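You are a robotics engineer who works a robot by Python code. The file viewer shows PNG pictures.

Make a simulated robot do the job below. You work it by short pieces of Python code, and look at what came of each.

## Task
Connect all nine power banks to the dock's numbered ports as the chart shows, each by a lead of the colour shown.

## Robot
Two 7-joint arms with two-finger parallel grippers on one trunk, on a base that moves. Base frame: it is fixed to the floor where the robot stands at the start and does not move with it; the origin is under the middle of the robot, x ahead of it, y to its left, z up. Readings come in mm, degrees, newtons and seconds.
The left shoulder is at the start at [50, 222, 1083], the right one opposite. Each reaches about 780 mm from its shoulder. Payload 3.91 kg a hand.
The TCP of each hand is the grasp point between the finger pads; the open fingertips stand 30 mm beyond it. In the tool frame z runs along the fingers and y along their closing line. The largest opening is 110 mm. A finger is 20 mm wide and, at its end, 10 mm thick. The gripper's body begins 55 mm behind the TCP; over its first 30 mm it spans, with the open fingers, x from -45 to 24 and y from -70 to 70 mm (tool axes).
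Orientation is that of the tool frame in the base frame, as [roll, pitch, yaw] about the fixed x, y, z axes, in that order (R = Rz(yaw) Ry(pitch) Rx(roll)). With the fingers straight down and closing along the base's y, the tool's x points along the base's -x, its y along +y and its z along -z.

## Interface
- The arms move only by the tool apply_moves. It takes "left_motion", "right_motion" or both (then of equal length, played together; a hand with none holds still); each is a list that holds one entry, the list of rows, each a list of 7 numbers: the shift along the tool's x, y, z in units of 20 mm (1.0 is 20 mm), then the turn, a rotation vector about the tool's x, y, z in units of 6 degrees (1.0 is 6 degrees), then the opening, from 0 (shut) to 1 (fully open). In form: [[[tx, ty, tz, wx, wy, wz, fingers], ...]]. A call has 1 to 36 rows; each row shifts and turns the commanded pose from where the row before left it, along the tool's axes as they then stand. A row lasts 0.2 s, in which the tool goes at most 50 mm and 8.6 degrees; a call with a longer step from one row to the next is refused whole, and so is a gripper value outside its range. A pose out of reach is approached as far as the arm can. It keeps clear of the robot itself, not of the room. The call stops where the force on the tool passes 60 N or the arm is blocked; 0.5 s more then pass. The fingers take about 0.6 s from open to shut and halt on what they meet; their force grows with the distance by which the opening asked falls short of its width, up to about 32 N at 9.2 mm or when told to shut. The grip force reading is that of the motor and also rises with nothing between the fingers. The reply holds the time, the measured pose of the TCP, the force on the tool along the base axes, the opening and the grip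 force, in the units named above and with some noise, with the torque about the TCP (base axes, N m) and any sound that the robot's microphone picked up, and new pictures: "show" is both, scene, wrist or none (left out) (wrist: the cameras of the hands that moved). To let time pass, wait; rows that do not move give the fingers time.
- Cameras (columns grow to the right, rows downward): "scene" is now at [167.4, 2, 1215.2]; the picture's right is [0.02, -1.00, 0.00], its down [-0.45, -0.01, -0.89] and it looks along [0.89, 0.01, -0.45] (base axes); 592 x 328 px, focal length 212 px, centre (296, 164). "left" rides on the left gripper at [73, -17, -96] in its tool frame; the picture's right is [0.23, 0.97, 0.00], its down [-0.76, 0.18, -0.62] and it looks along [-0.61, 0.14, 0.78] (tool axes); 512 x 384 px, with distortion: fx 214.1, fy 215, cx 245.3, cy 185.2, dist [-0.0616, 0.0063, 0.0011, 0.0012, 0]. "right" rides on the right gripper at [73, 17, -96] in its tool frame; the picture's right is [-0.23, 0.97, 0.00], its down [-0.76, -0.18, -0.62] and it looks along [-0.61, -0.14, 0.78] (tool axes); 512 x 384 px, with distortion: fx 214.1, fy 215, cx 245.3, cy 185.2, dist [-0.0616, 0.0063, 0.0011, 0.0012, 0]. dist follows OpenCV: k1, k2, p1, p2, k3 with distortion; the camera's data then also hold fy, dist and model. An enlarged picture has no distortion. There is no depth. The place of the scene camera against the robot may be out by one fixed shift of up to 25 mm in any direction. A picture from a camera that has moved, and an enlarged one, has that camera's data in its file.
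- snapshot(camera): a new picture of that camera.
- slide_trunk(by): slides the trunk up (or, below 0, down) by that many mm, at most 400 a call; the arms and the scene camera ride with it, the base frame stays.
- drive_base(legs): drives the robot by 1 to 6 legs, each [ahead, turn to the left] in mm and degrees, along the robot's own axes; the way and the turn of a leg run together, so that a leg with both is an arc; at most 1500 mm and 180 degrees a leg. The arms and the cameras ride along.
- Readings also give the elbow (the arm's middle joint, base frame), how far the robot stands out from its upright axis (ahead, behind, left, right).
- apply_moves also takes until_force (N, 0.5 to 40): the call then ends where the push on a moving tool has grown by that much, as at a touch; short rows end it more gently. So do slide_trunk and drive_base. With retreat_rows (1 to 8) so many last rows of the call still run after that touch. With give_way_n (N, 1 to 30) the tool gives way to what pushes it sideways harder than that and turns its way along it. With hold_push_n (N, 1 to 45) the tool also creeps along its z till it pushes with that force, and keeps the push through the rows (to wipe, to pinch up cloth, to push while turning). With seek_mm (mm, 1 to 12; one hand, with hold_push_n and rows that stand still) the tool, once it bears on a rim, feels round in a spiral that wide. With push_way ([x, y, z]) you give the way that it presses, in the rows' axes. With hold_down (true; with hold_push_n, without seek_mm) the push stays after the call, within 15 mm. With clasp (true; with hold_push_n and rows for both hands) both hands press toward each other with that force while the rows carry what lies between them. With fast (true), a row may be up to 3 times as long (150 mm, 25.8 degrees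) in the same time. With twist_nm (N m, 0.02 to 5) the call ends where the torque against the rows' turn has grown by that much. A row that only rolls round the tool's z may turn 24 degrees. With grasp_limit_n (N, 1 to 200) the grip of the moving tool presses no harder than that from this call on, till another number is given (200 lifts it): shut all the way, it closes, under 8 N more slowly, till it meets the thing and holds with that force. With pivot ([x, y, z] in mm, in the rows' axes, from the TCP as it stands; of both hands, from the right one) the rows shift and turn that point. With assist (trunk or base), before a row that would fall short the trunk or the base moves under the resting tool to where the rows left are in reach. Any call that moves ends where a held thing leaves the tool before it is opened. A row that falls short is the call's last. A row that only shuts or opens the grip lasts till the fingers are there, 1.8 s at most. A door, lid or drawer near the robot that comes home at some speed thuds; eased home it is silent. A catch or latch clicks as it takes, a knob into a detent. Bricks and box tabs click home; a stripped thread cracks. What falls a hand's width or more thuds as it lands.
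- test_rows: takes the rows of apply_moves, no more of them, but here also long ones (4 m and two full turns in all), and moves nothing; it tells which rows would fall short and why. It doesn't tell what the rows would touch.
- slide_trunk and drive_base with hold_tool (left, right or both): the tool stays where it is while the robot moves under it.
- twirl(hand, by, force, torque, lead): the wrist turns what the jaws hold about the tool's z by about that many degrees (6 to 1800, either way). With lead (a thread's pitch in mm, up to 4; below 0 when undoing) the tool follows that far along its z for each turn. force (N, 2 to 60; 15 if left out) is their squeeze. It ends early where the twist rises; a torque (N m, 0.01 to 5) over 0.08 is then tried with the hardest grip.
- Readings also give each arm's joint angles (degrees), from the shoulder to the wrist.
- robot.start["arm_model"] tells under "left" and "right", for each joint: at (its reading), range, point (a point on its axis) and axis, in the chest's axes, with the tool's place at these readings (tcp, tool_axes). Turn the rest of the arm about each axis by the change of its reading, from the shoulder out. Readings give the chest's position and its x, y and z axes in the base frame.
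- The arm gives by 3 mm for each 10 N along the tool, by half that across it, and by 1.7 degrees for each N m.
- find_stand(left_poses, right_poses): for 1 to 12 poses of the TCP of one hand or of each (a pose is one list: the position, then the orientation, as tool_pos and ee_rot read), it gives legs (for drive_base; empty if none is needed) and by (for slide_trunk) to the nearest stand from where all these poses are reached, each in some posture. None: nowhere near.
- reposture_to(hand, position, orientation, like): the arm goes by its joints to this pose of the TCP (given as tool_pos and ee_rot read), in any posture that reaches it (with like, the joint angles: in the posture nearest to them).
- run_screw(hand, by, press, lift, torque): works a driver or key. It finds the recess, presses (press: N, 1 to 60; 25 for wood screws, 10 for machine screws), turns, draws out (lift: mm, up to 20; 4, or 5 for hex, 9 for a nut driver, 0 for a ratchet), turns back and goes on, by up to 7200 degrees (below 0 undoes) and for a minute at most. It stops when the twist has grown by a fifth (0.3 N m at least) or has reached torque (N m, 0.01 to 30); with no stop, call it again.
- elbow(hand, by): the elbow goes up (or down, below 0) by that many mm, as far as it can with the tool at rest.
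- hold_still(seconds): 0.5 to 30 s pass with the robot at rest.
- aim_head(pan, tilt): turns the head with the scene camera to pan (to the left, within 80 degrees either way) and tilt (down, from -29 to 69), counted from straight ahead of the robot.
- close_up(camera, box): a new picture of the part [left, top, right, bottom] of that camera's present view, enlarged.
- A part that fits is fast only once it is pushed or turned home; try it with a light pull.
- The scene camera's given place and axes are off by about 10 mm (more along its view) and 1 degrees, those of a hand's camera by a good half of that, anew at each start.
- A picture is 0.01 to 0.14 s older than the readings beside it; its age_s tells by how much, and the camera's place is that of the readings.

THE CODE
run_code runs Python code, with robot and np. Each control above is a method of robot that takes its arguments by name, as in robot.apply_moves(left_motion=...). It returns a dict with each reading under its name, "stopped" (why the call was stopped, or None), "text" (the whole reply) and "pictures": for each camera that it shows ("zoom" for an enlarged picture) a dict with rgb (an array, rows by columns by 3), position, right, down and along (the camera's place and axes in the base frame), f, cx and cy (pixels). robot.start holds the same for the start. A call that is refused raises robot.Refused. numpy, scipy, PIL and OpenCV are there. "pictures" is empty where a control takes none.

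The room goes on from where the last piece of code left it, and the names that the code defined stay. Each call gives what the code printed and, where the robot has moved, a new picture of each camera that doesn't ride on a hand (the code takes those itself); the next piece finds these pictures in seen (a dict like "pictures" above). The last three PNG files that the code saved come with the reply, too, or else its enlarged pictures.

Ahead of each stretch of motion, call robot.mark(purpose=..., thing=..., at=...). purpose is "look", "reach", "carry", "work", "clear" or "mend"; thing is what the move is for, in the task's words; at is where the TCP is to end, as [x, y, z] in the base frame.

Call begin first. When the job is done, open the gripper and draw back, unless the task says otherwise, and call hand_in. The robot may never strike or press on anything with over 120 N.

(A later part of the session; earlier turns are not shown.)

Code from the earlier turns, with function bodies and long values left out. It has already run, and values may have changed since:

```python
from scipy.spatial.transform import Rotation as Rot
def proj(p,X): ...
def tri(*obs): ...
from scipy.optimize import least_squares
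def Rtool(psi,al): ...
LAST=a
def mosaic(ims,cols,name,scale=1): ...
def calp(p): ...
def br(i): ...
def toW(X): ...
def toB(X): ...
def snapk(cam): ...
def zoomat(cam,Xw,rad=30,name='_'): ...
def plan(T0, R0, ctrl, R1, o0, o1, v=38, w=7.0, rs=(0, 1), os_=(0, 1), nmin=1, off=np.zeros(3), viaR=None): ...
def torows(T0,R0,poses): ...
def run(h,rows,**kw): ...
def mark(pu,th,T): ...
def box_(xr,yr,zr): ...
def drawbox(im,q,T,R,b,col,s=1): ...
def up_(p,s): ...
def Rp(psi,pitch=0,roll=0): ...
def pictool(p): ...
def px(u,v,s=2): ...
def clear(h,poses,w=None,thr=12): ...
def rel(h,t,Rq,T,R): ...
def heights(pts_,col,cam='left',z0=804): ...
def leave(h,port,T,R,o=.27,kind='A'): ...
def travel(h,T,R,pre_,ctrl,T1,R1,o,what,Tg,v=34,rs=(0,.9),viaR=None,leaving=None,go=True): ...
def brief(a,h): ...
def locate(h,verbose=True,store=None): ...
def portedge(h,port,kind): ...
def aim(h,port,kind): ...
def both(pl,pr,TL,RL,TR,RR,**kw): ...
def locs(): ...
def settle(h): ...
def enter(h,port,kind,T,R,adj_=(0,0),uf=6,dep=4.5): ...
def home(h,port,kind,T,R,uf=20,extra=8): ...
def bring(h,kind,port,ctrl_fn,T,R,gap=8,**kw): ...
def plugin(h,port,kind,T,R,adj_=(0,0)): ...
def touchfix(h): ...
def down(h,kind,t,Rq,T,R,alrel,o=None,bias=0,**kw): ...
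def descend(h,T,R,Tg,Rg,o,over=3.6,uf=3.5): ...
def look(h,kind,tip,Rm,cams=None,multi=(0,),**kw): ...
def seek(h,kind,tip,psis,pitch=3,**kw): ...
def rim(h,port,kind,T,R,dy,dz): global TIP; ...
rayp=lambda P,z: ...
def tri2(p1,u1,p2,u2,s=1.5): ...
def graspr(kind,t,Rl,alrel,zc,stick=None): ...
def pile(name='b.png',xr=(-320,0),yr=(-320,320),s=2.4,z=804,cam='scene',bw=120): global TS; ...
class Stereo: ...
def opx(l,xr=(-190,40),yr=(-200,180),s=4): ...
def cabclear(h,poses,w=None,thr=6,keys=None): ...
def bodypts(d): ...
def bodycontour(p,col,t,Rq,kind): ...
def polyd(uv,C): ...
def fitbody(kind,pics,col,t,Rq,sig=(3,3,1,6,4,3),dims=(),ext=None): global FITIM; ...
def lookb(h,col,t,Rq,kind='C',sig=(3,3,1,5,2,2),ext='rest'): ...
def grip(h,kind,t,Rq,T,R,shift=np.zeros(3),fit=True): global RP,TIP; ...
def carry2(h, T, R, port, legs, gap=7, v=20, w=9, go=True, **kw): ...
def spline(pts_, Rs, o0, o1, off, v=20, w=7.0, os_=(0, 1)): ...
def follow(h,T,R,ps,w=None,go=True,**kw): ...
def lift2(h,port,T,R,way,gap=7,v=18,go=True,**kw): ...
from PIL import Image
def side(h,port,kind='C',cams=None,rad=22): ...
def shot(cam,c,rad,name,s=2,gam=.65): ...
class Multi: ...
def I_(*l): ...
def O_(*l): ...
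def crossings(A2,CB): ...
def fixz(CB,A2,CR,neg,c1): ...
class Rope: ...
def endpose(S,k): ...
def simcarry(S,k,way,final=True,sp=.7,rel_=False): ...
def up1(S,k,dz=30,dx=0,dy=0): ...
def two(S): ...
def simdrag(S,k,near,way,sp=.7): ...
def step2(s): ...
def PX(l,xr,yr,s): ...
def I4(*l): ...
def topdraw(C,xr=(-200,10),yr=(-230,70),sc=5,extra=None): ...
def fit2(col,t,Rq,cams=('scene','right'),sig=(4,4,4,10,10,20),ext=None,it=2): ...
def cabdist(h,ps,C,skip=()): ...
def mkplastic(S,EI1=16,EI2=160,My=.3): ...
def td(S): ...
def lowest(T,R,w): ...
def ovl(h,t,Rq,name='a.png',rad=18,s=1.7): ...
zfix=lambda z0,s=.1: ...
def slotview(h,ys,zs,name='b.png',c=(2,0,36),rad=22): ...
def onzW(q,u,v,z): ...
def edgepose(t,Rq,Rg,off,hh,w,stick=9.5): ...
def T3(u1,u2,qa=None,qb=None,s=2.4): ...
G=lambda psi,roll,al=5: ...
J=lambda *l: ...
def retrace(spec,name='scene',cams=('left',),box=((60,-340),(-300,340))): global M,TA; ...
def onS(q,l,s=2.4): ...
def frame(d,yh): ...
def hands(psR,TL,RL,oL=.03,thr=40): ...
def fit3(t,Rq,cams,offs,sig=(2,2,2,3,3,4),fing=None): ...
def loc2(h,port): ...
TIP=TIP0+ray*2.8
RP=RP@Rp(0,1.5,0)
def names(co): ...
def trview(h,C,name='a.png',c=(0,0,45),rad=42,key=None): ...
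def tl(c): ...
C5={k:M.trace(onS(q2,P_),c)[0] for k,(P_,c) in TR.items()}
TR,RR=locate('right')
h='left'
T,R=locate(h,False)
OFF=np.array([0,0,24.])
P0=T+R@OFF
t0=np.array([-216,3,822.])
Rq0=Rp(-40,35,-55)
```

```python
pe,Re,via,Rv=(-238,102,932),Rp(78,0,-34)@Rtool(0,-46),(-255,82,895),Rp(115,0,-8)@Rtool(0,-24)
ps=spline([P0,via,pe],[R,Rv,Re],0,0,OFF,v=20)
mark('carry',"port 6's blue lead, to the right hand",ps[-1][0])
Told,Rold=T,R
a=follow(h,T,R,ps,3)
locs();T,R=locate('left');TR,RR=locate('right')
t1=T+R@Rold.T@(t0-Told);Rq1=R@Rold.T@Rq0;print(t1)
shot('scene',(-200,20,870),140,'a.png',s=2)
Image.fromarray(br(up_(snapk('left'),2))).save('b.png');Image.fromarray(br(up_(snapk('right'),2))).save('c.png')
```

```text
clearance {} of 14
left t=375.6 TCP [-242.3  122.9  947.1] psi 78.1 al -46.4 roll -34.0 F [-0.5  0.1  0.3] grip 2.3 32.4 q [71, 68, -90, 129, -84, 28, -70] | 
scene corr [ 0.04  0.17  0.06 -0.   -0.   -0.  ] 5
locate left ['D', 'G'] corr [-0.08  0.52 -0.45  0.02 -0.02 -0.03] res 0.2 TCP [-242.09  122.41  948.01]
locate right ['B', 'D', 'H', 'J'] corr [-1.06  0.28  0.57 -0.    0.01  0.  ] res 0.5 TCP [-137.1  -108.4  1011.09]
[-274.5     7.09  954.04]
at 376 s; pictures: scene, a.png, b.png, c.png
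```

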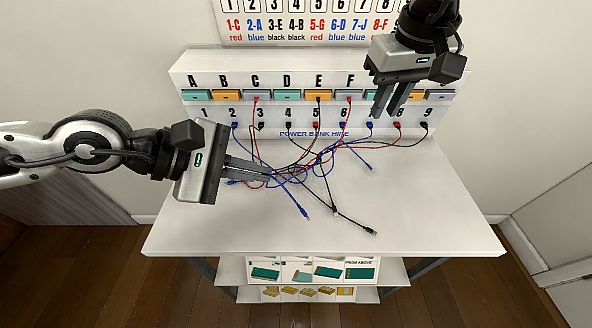

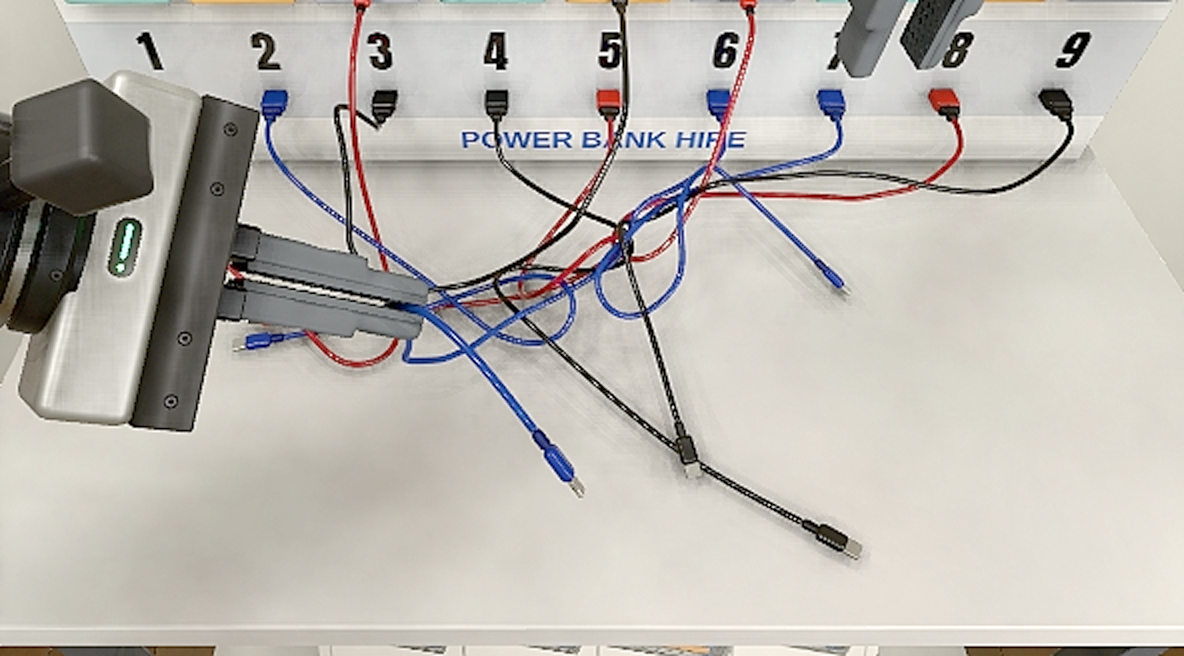

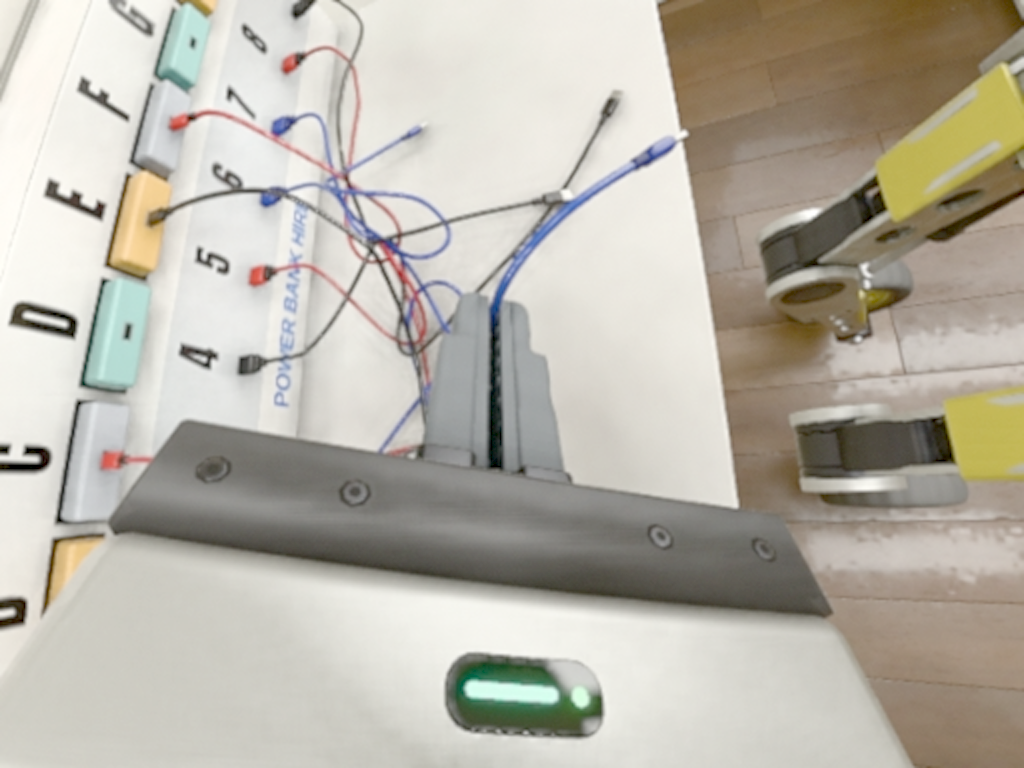

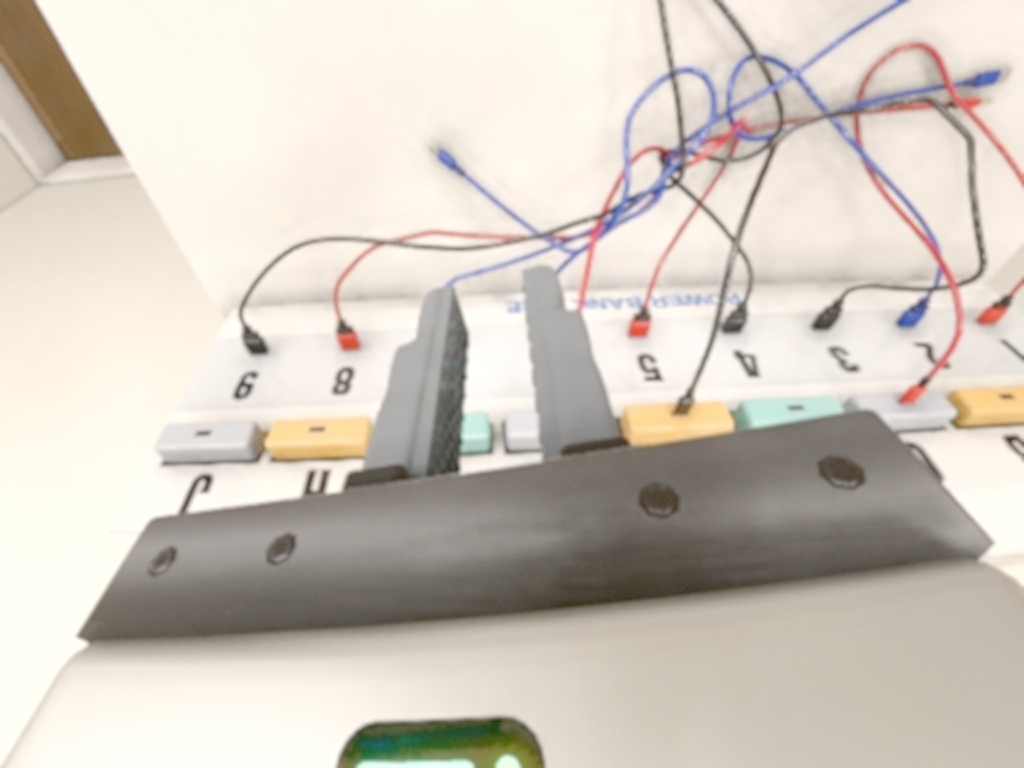

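```python
ps_=calp(shot('scene',(-200,20,870),140,'a.png',s=2));pl_=calp(snapk('left'))
def triW(*o):
    X,e=tri(*o);return toW(X),e
tp,e1=triW((ps_,*px(582,494)),(pl_,*px(687,133)));rf,e2=triW((ps_,*px(537,432)),(pl_,*px(635,164)));print(tp,e1,rf,e2,np.linalg.norm(tp-rf))
d=(tp-rf)/np.linalg.norm(tp-rf);psi=np.degrees(np.arctan2(d[1],d[0]));pit=-np.degrees(np.arcsin(d[2]));print(psi,pit)
best=[]
for ro in(-45,-20,5):
    t,Rq=fit3(tp,Rp(psi,pit,ro),('scene','left'),[np.zeros(3)],sig=(2,2,2,5,5,15));best.append((t,Rq))
t,Rq=best[1]
mosaic([ovl('scene',t,Rq,None),ovl('left',t,Rq,None)],2,'a.png')
mosaic([br(up_(zoomat(c,t+Rq@[-14,0,0],18),1.7)) for c in('scene','left')],2,'b.png')
```

```text
[-310.13   31.31  914.99] [0.3, 0.3] [-290.77   47.75  926.69] [0.1, 0.1] 27.96144705796828
-139.65139168640695 24.725352363091577
fit C tip [-308.74   31.02  913.65] psi,pitch(down+),roll [-139.44   21.62  -57.42] centre z 918.69 good 61/90 {}
fit C tip [-308.06   30.88  912.45] psi,pitch(down+),roll [-133.76   30.1   -52.37] centre z 919.32 good 61/82 {}
fit C tip [-307.63   30.05  912.27] psi,pitch(down+),roll [-136.61   26.59  -36.62] centre z 918.40 good 46/58 {}
at 376 s; pictures: none, as the robot has not moved
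```

View /tmp/a.png

```text
The path /tmp/a.png does not exist. Please provide a valid path.
```

```python
t,Rq=best[0]
mosaic([ovl('scene',t,Rq,None),ovl('left',t,Rq,None)],2,'a.png')
mosaic([br(up_(zoomat(c,t+Rq@[-14,0,0],18),1.7)) for c in('scene','left')],2,'b.png')
import os;print(os.getcwd())
```

```text
/workdir/runs/start0
at 376 s; pictures: none, as the robot has not moved
```

```python
ims=[ovl('scene',t,Rq,None),ovl('left',t,Rq,None)];print([i.shape for i in ims])
Image.fromarray(ims[0]).save('a.png');Image.fromarray(ims[1]).save('b.png')
print(os.listdir('.')[:30])
```

```text
[(558, 1006, 3), (653, 870, 3)]
['now.json', '.link', 'r.png', '.new', 'a.png', '.mark', 'c.png', '.shown', 'l.png', 'z.png', 'printed.txt', 'pics', 'b.png']
at 376 s; pictures: a.png, b.png
```

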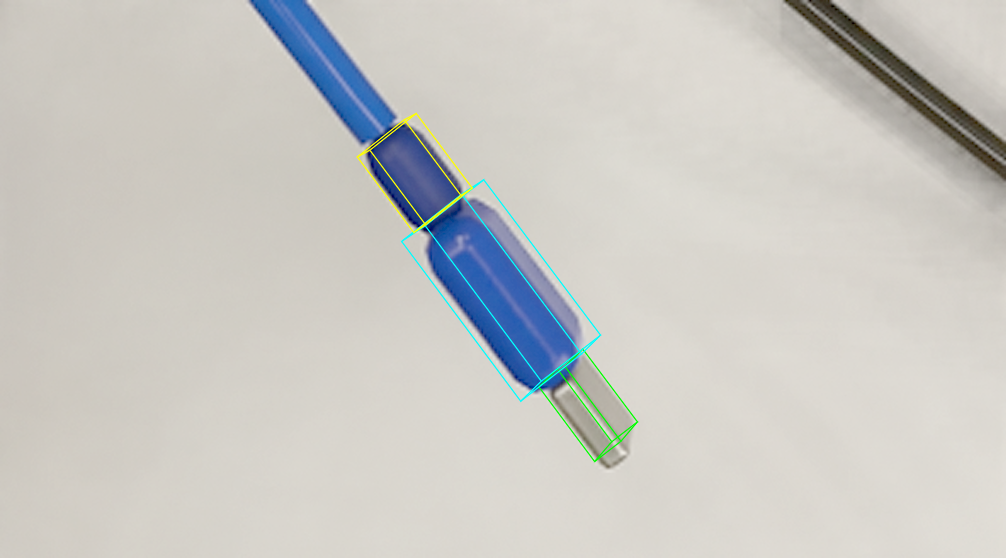

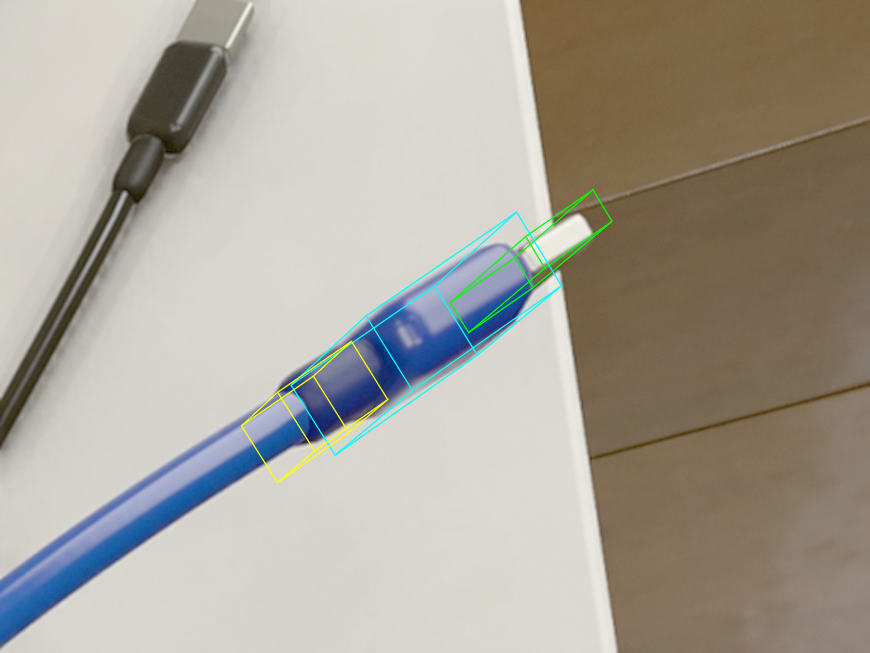

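```python
res=[]
for pit in(24,30):
  for ro in(-70,-58):
    t,Rq=fit3(np.array([-309.3,30.5,912.8]),Rp(-137,pit,ro),('scene','left'),[np.zeros(3),np.array([-.7,-.6,-.4])],sig=(2,2,2,4,4,8));res.append((t,Rq))
t,Rq=res[2]
Image.fromarray(ovl('scene',t,Rq,None)).save('a.png');Image.fromarray(ovl('left',t,Rq,None)).save('b.png')
for al in(15,25,35):
    Tg,Rg=graspr('C',t,Rq,al,-7.5,9.3);print(al,Tg,Rg[:,2]);hands([(Tg,Rg,.2)],T,R,thr=60)
    pr=plan(TR,RR,[Tg-Rg[:,2]*80,Tg],Rg,.18,.2)
    print(robot.test_rows(right_motion=[torows(TR,RR,pr)])['text'][:400])
```

```text
fit C tip [-305.21   34.74  914.69] psi,pitch(down+),roll [-137.5    25.99  -70.19] centre z 920.69 good 54/76 {}
fit C tip [-308.08   30.94  912.39] psi,pitch(down+),roll [-137.71   26.48  -55.32] centre z 918.50 good 65/97 {}
fit C tip [-310.38   30.29  915.3 ] psi,pitch(down+),roll [-136.07   25.93  -77.33] centre z 921.29 good 61/71 {}
fit C tip [-308.02   30.95  912.32] psi,pitch(down+),roll [-137.06   27.04  -55.57] centre z 918.55 good 60/98 {}
15 [-278.45   28.46  931.74] [-0.75  0.58 -0.3 ]
hands {('fing', 'fing'): (55.5, 0)}
every row is in reach
25 [-275.74   31.27  933.59] [-0.82  0.43 -0.36]
hands {('fing', 'fing'): (53.1, 0)}
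every row is in reach
35 [-274.04   34.4   934.97] [-0.87  0.27 -0.41]
hands {('body', 'fing'): (49.6, 0), ('cam', 'body'): (56.7, 0), ('cam', 'fing'): (58.1, 0), ('fing', 'fing'): (49.8, 0)}
every row is in reach
at 376 s; pictures: scene, a.png, b.png
```

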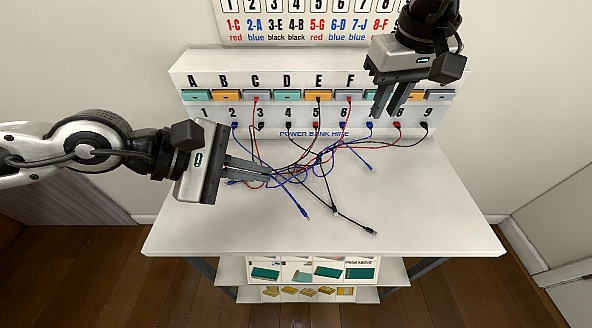

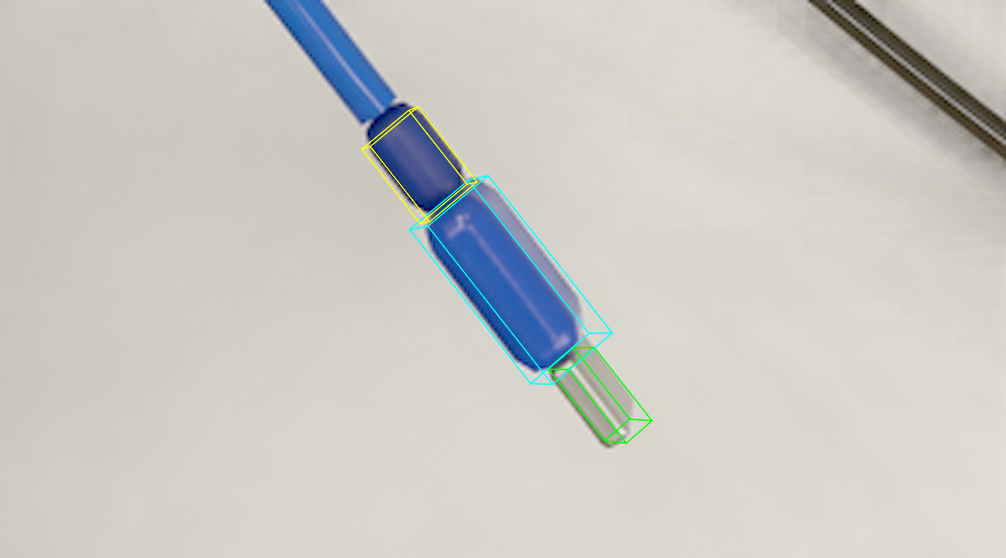

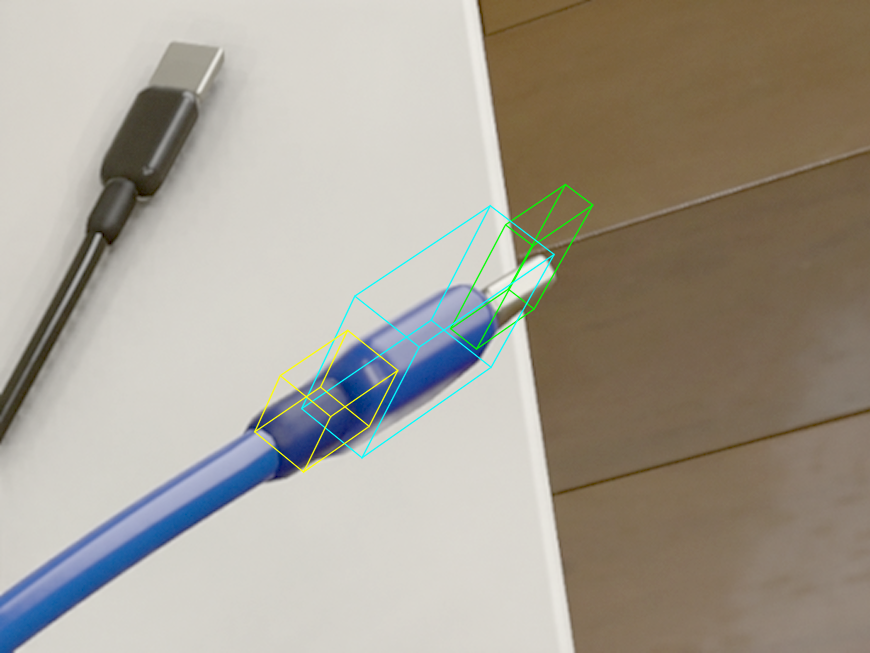

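```python
t,Rq=res[1]
Image.fromarray(ovl('scene',t,Rq,None)).save('a.png');Image.fromarray(ovl('left',t,Rq,None)).save('b.png')
Tg,Rg=graspr('C',t,Rq,24,-7.5,9.3);print(Tg,Rg[:,2]);hands([(Tg,Rg,.2)],T,R,thr=60)
T1=Tg-Rg[:,2]*24
pr=plan(TR,RR,[TR+[-40,20,10],Tg-Rg[:,2]*85,T1],Rg,.18,.24,v=30,rs=(0,.85));print(len(pr));hands(pr,T,R,thr=60);clear('right',pr)
print(robot.test_rows(right_motion=[torows(TR,RR,pr+[(Tg,Rg,.24)])])['text'][:400])
print([np.round(T_+R_@[0,0,30]).tolist() for T_,R_,o in pr[::3]])
```

```text
[-279.02   30.71  938.26] [-0.6   0.47 -0.65]
hands {('fing', 'fing'): (56.8, 0)}
27
hands {('fing', 'fing'): (58.4, 26)}
clearance {} of 27
every row is in reach
[[-136.0, -107.0, 982.0], [-152.0, -100.0, 983.0], [-173.0, -87.0, 983.0], [-195.0, -67.0, 980.0], [-218.0, -44.0, 974.0], [-238.0, -20.0, 967.0], [-255.0, 2.0, 958.0], [-268.0, 20.0, 948.0], [-278.0, 30.0, 939.0]]
at 376 s; pictures: scene, a.png, b.png
```

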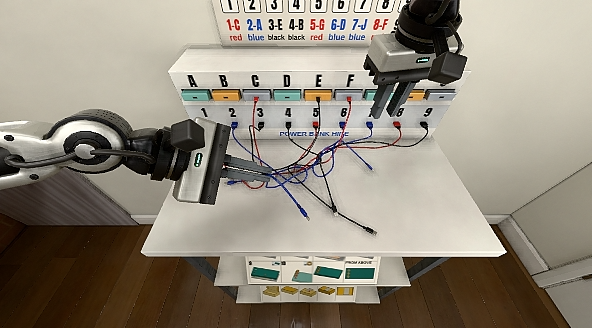

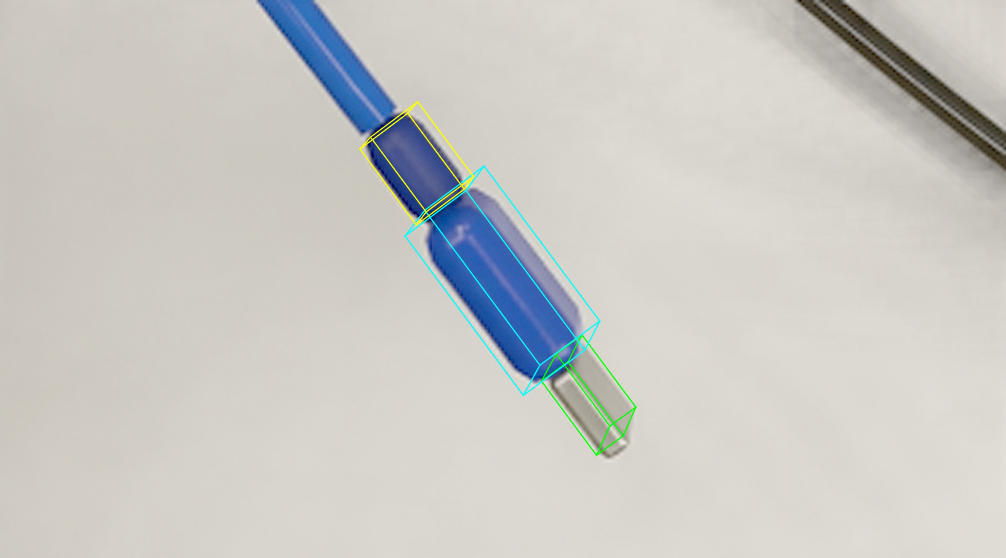

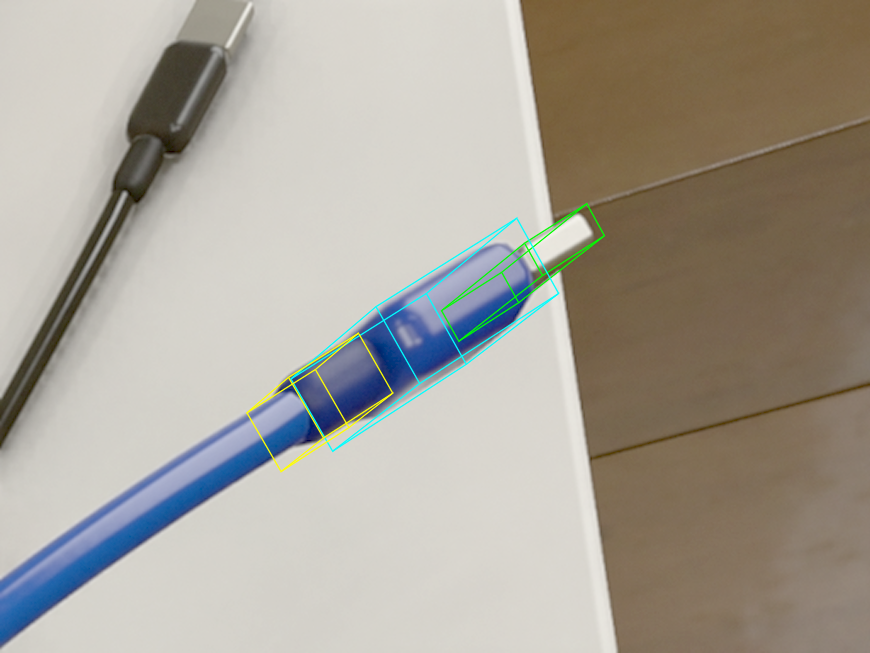

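```python
TL,RL=T,R
THING="port 6's blue plug"
mark('reach',THING,Tg)
a=run('right',torows(TR,RR,pr));settle('right')
h='right';locs();TL,RL=locate('left');T,R=locate('right')
t2,Rq2=fit3(t,Rq,('scene','left','right'),[np.zeros(3),np.array([0,0,-1.5]),R[:,1]*2,-R[:,1]*2],sig=(2,2,2,3,3,5))
for c_,n_ in zip(('scene','left','right'),'abc'): Image.fromarray(ovl(c_,t2,Rq2,None,s=1.3)).save(n_+'.png')
rel(h,t2,Rq2,T,R)
```

```text
right t=382.1 TCP [-263.6   19.2  955.5] psi -105.2 al -16.9 roll -47.2 F [-0.1 -0.2  0.5] grip 26.0 0.0 q [93, 26, -107, 93, -36, 69, -18] | 
scene corr [-0.02  0.17 -0.02 -0.   -0.    0.  ] 5
locate left ['D', 'G'] corr [-0.07  0.53 -0.47  0.02 -0.02 -0.03] res 0.2 TCP [-242.17  122.33  948.01]
locate right [] corr [0. 0. 0. 0. 0. 0.] res 0.0 TCP [-264.39   19.65  953.59]
fit C tip [-307.05   32.32  911.13] psi,pitch(down+),roll [-132.97   26.13  -58.67] centre z 917.17 good 54/92 {}
low corner in plug frame [-35.52  -1.48  17.85] front corner [-16.76  -2.79  24.65] low z 936.2 rel [ -4.   -19.89   5.67]
at 382 s; pictures: scene, a.png, b.png, c.png
```

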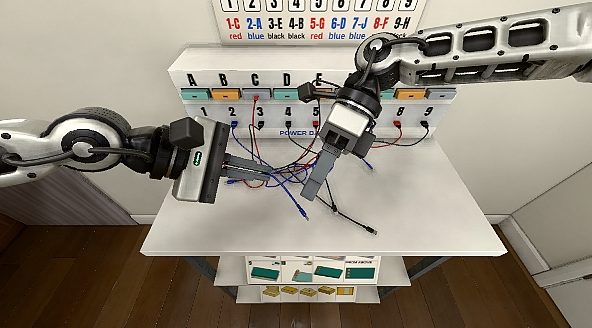

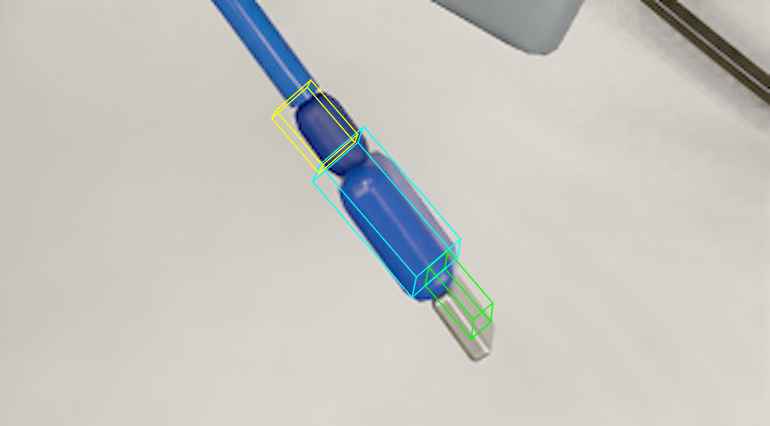

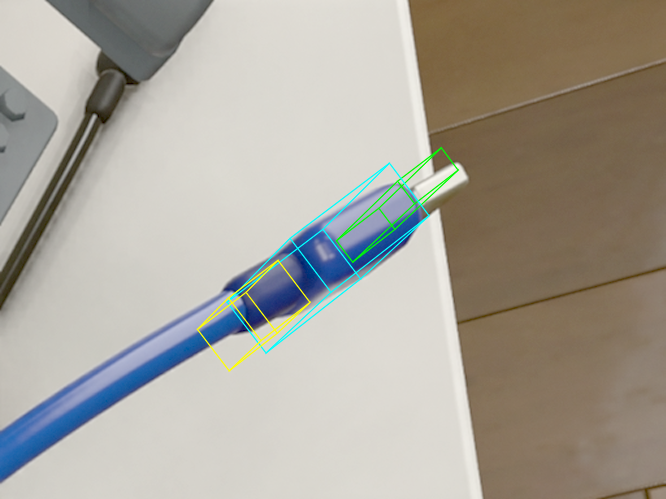

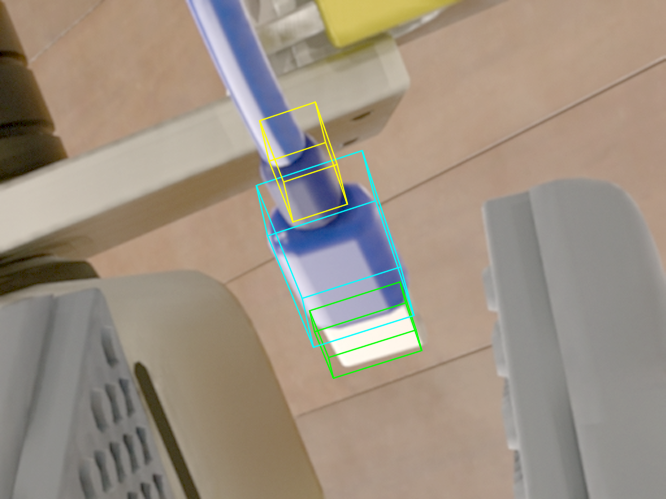

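```python
ta,Rqa=fit3(t,Rq,('scene','left'),[np.zeros(3),np.array([-.7,-.6,-.4]),np.array([0,0,-1.2])],sig=(2,2,2,3,3,5))
tb,Rqb=fit3(ta,Rqa,('right',),[np.zeros(3),R[:,1]*1.5,-R[:,1]*1.5,R[:,0]*1.5,-R[:,0]*1.5],sig=(1.5,1.5,1.5,1.5,1.5,4))
print(R.T@(tb-ta));rel(h,tb,Rqb,T,R)
w=LAST['right_grip_width']/2
ims=[]
for c_ in('scene','left'):
    p=zoomat(c_,(T+R@[0,0,30]+ta)/2,38);q=calp(p);im=br(up_(p,1.6))
    for sg in(1,-1): drawbox(im,q,T,R,box_((-10,10),(sg*w,sg*(w+10)),(10,30)),(255,0,255),1.6)
    drawbox(im,q,ta,Rqa,box_((-21.2,-6.7),(-4.55,4.55),(-2.9,2.9)),(0,255,255),1.6);ims.append(im)
Image.fromarray(ims[0]).save('a.png');Image.fromarray(ims[1]).save('b.png');Image.fromarray(ovl('right',tb,Rqb,None,s=1.4)).save('c.png')
```

```text
fit C tip [-308.34   30.67  912.44] psi,pitch(down+),roll [-134.8    30.64  -48.18] centre z 919.42 good 39/48 {}
fit C tip [-307.97   30.28  910.14] psi,pitch(down+),roll [-141.64   32.18  -56.56] centre z 917.44 good 28/37 {}
[-0.64  2.    1.08]
low corner in plug frame [-40.23   0.45  10.7 ] front corner [-22.9   -0.27  20.66] low z 936.2 rel [ -2.37 -29.87  -0.69]
at 382 s; pictures: a.png, b.png, c.png
```

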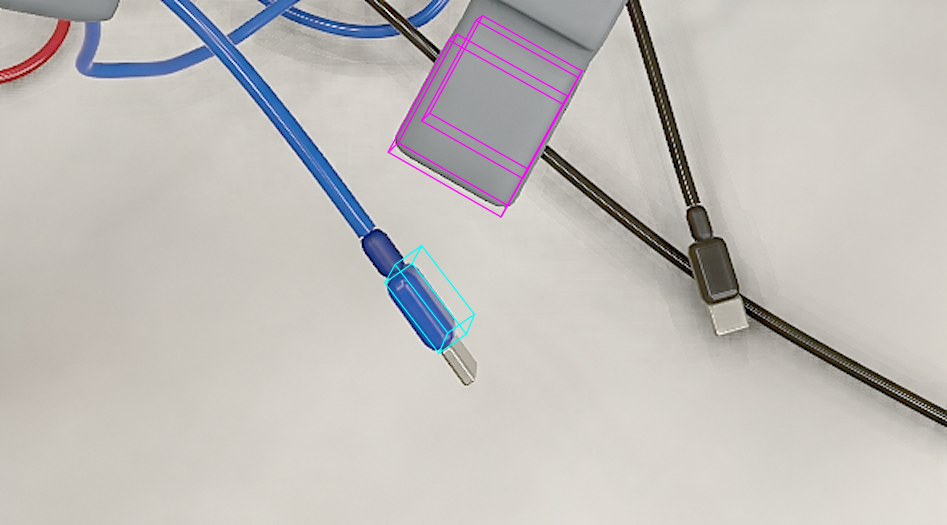

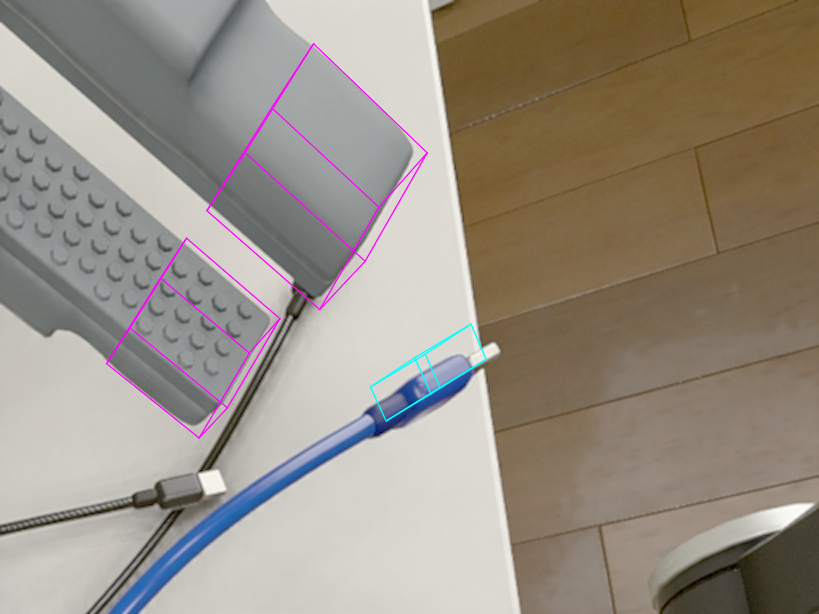

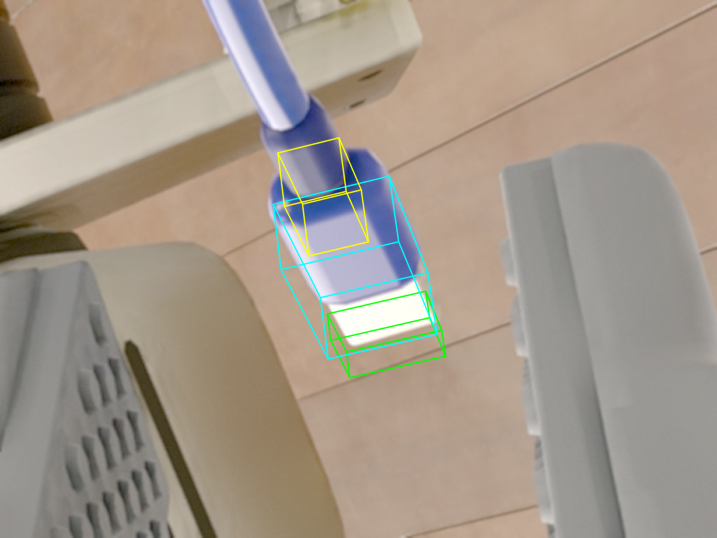

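```python
Q={}
for c_,n_ in zip(('scene','left','right'),'abc'):
    p=zoomat(c_,ta+Rqa@[-14,0,0]+[0,0,-2],18);Q[c_]=calp(p);Image.fromarray(br(up_(p,1.6))).save(n_+'.png')
```

```text
at 382 s; pictures: a.png, b.png, c.png
```

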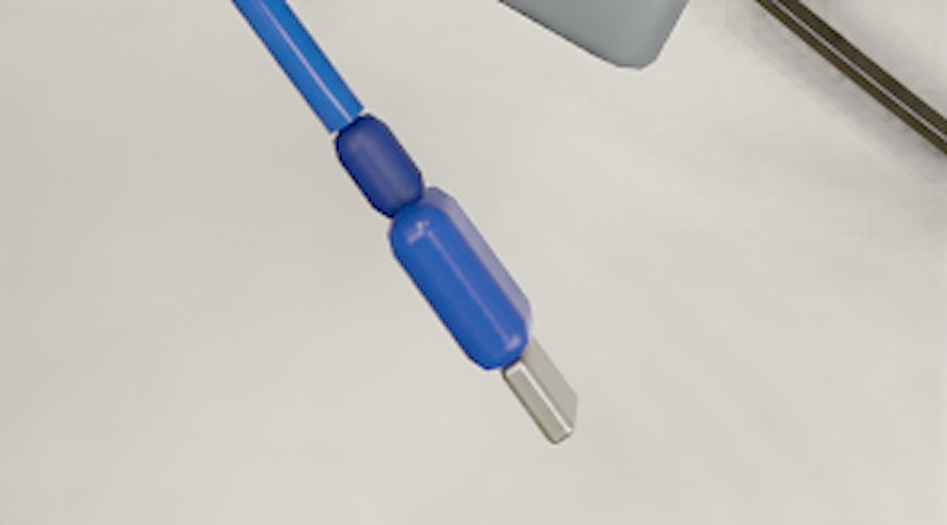

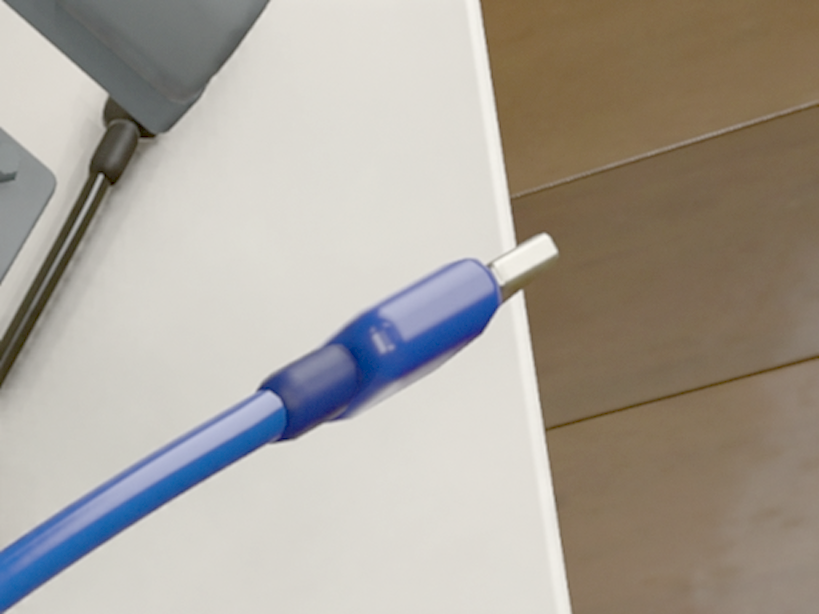

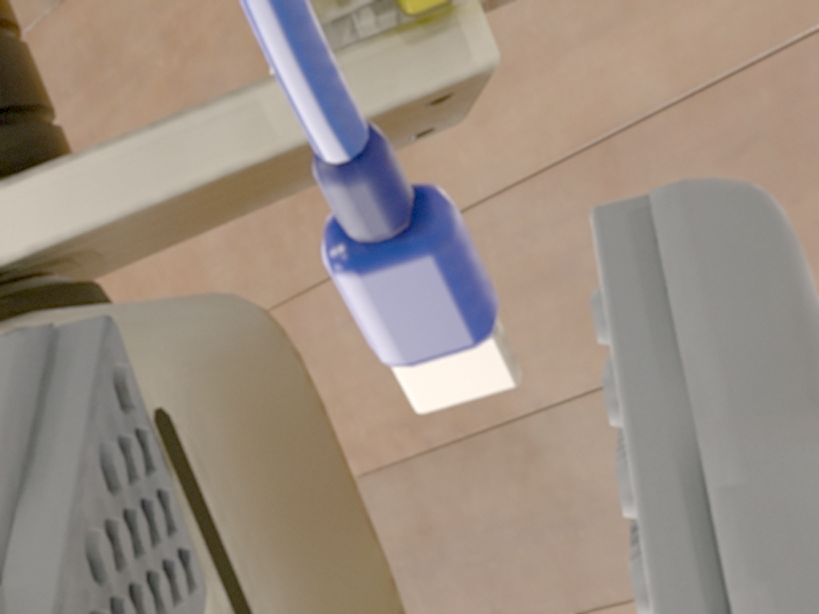

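```python
def fitpts(obs,t,Rq,Q,s=1.6,free=None,sg=1.5):
    # obs: {cam:[(model point,(u,v)),...]}; 'free' camera gets its own shift
    def f(x):
        t_=t+x[:3];R_=Rq@Rot.from_rotvec(x[3:6]).as_matrix();e=[x[6:]/sg,x[:3]/20,x[3:6]/1.]
        for c,l in obs.items():
            X=np.array([m for m,uv in l],float)@R_.T+t_+(x[6:] if c==free else 0)
            e.append((proj(Q[c],toB(X))-np.array([px(*uv,s) for m,uv in l])).ravel()/2)
        return np.concatenate(e)
    r_=least_squares(f,np.zeros(9));x=r_.x;t_=t+x[:3];R_=Rq@Rot.from_rotvec(x[3:6]).as_matrix()
    print('tip',t_,Rot.from_matrix(R_).as_euler('ZYX',degrees=True),'shift',x[6:],'res px',np.round(r_.fun[9:]*2,1));return t_,R_,x[6:]
RE=(-28.2,0,0)
obs={'scene':[((0,-4.15,-1.1),(553,443)),((0,-4.15,1.1),(573,432)),((0,4,1.25),(578,398)),(RE,(349,123))],'left':[((0,-4.15,1.1),(543,234)),((0,-4.15,-1.1),(559,254)),(RE,(270,413))],'right':[((0,-4,1.25),(418,413)),((0,4,1.25),(517,386)),(RE,(342,143))]}
t,Rq,sh=fitpts(obs,ta,Rqa,Q,free='right')
t=t+sh;rel(h,t,Rq,T,R)
Tg,Rg=graspr('C',t,Rq,24,-7.5,9.3);print(R.T@(Tg-T),Rot.from_matrix(R.T@Rg).as_rotvec(degrees=True))
Image.fromarray(ovl('right',t,Rq,None,s=1.4)).save('c.png')
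```

```text
tip [-307.98   32.26  908.95] [-136.4    31.65  -57.57] shift [0.28 0.77 0.68] res px [-1.5 -1.4  0.1 -4.3 -0.3 -3.   4.   4.1  1.2 -1.2  0.7  2.5  2.5  0.7 -3.   1.1  1.  -2.3  1.9  1.1]
low corner in plug frame [-37.85   0.69  15.89] front corner [-19.92  -1.25  24.53] low z 936.2 rel [ -6.16 -25.58   3.23]
[-0.02  0.33 25.85] [ 0.64  1.73 -5.54]
at 382 s; pictures: c.png
```

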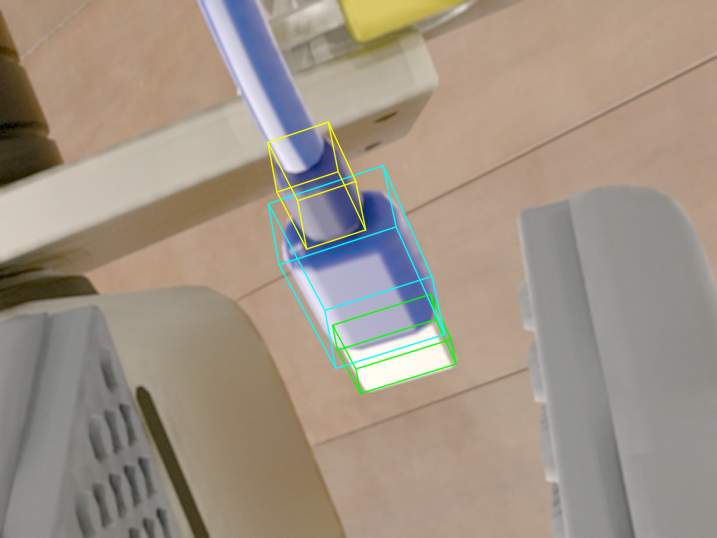

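```python
ps=plan(T,R,[Tg],Rg,.24,.19,v=8,w=3,rs=(0,.7))
a=run(h,torows(T,R,ps));settle(h);T,R=locate(h,False)
rel(h,t,Rq,T,R)
for c_,n_ in zip(('scene','left','right'),'abc'): Image.fromarray(ovl(c_,t+(0 if c_=='right' else -sh),Rq,None,s=1.4,rad=20)).save(n_+'.png')
```

```text
right t=383.9 TCP [-280.2   31.3  936.1] psi -97.1 al -24.8 roll -46.0 F [-0.2 -0.3  0.5] grip 20.3 0.0 q [89, 26, -106, 96, -38, 64, -23] | 
low corner in plug frame [-25.89  -1.07  -8.98] front corner [-7.61 -1.14 -0.87] low z 919.9 rel [ -0.19 -23.91   0.17]
at 384 s; pictures: scene, a.png, b.png, c.png
```

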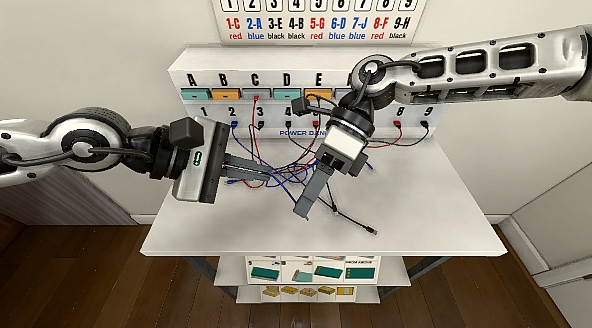

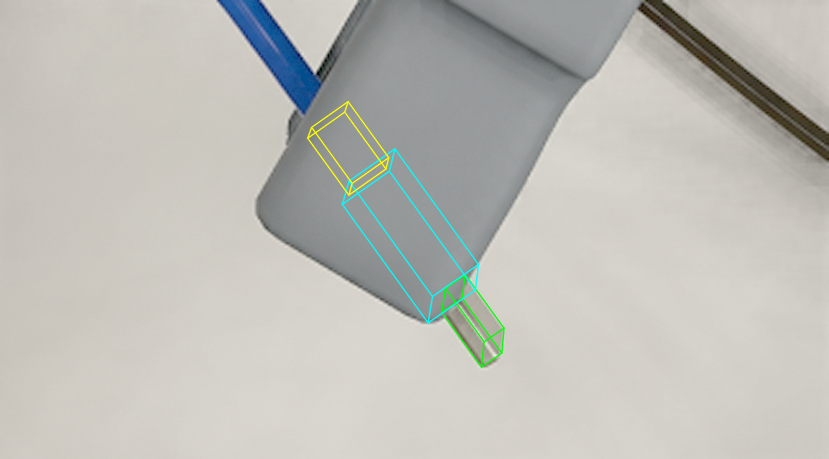

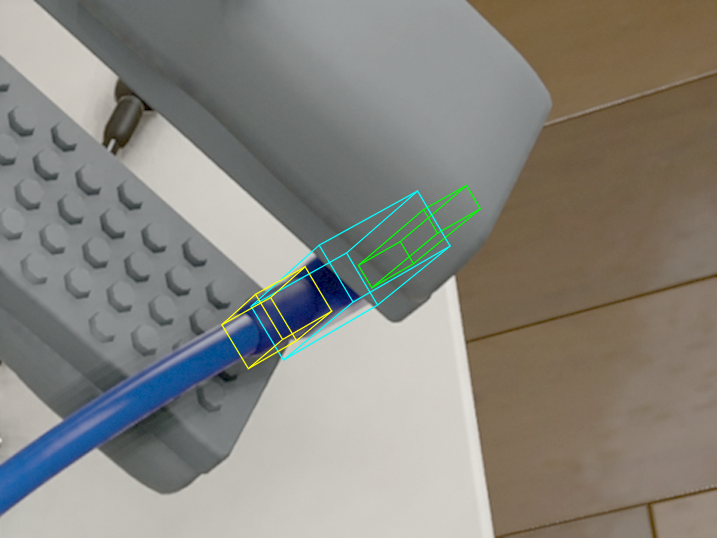

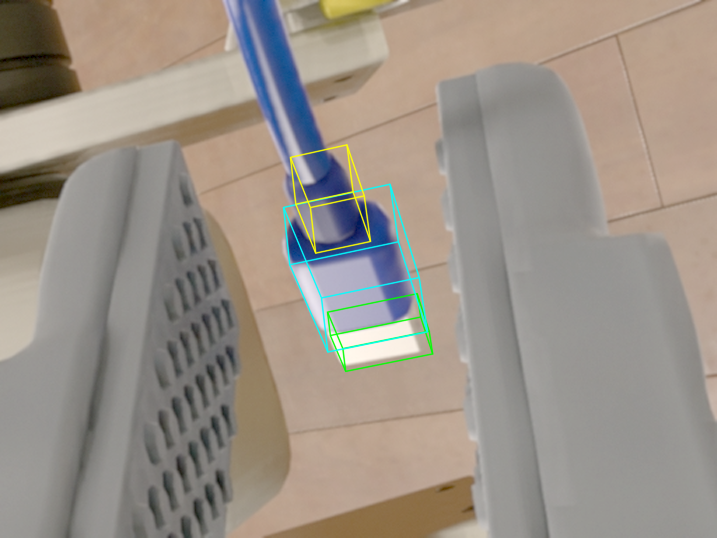

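```python
T,R=grip(h,'C',t,Rq,T,R,shift=Rq@[-1.5,.8,1.1])
print(TIP)
Tq,Rq_=pictool(snapk(h));tt=Tq+Rq_@TIP
for c_,n_ in zip(('scene','right'),'bc'): Image.fromarray(ovl(c_,tt+(0 if c_=='right' else -sh),Rq_@RP,None,s=1.4,rad=18)).save(n_+'.png')
```

```text
right t=384.6 TCP [-278.9   31.9  937.6] psi -97.1 al -24.8 roll -46.0 F [ 0.4 -1.5  0.1] grip 8.3 32.0 q [89, 26, -106, 96, -38, 64, -23] | 
fit C tip [-308.65   33.43  908.98] psi,pitch(down+),roll [-135.72   30.96  -56.95] centre z 916.03 good 9/9 {}
low corner in plug frame [-27.    -0.18  -6.62] front corner [-8.6  -0.13  1.22] low z 919.9 rel [  0.18 -23.08  -0.14]
[-17.43   0.11  34.5 ]
at 385 s; pictures: scene, a.png, b.png, c.png
```

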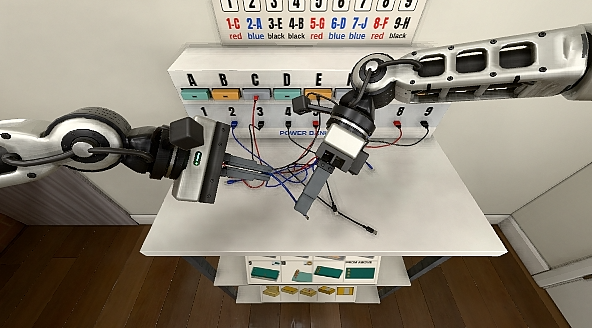

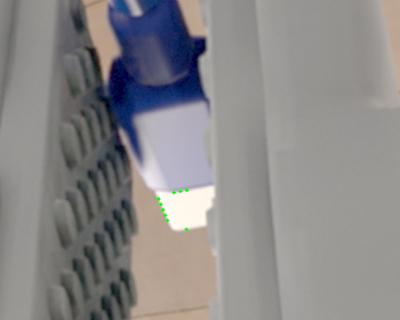

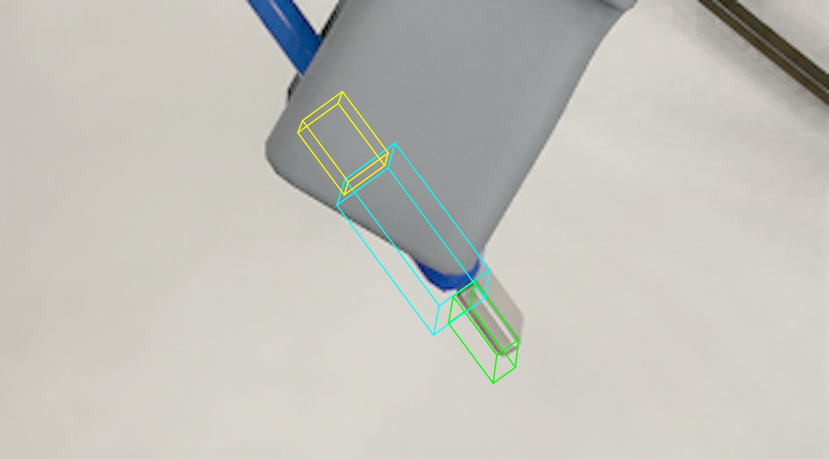

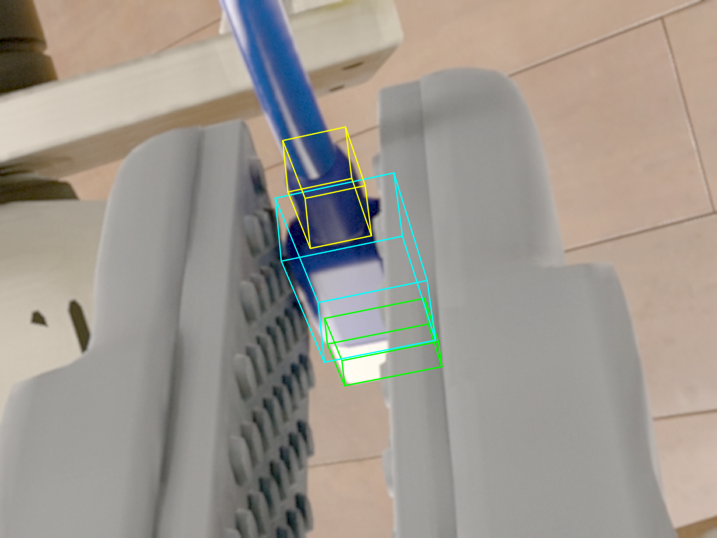

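```python
locs();T,R=pictool(snapk(h));tt=T+R@TIP;Q={}
for c_,n_ in zip(('scene','right'),'ab'):
    p=zoomat(c_,tt+R@RP@[-14,0,0],18);q=Q[c_]=calp(p);im=br(up_(p,1.6))
    if c_=='scene': drawbox(im,q,T,R,box_((-10,10),(-14.15,-4.15),(10,30)),(255,0,255),1.6)
    Image.fromarray(im).save(n_+'.png')
print(R.T@(toW(Q['scene']['position'])-tt))
```

```text
scene corr [-0.03  0.18  0.03 -0.   -0.01  0.01] 3
[  39.78 -322.51  -92.15]
at 385 s; pictures: a.png, b.png
```

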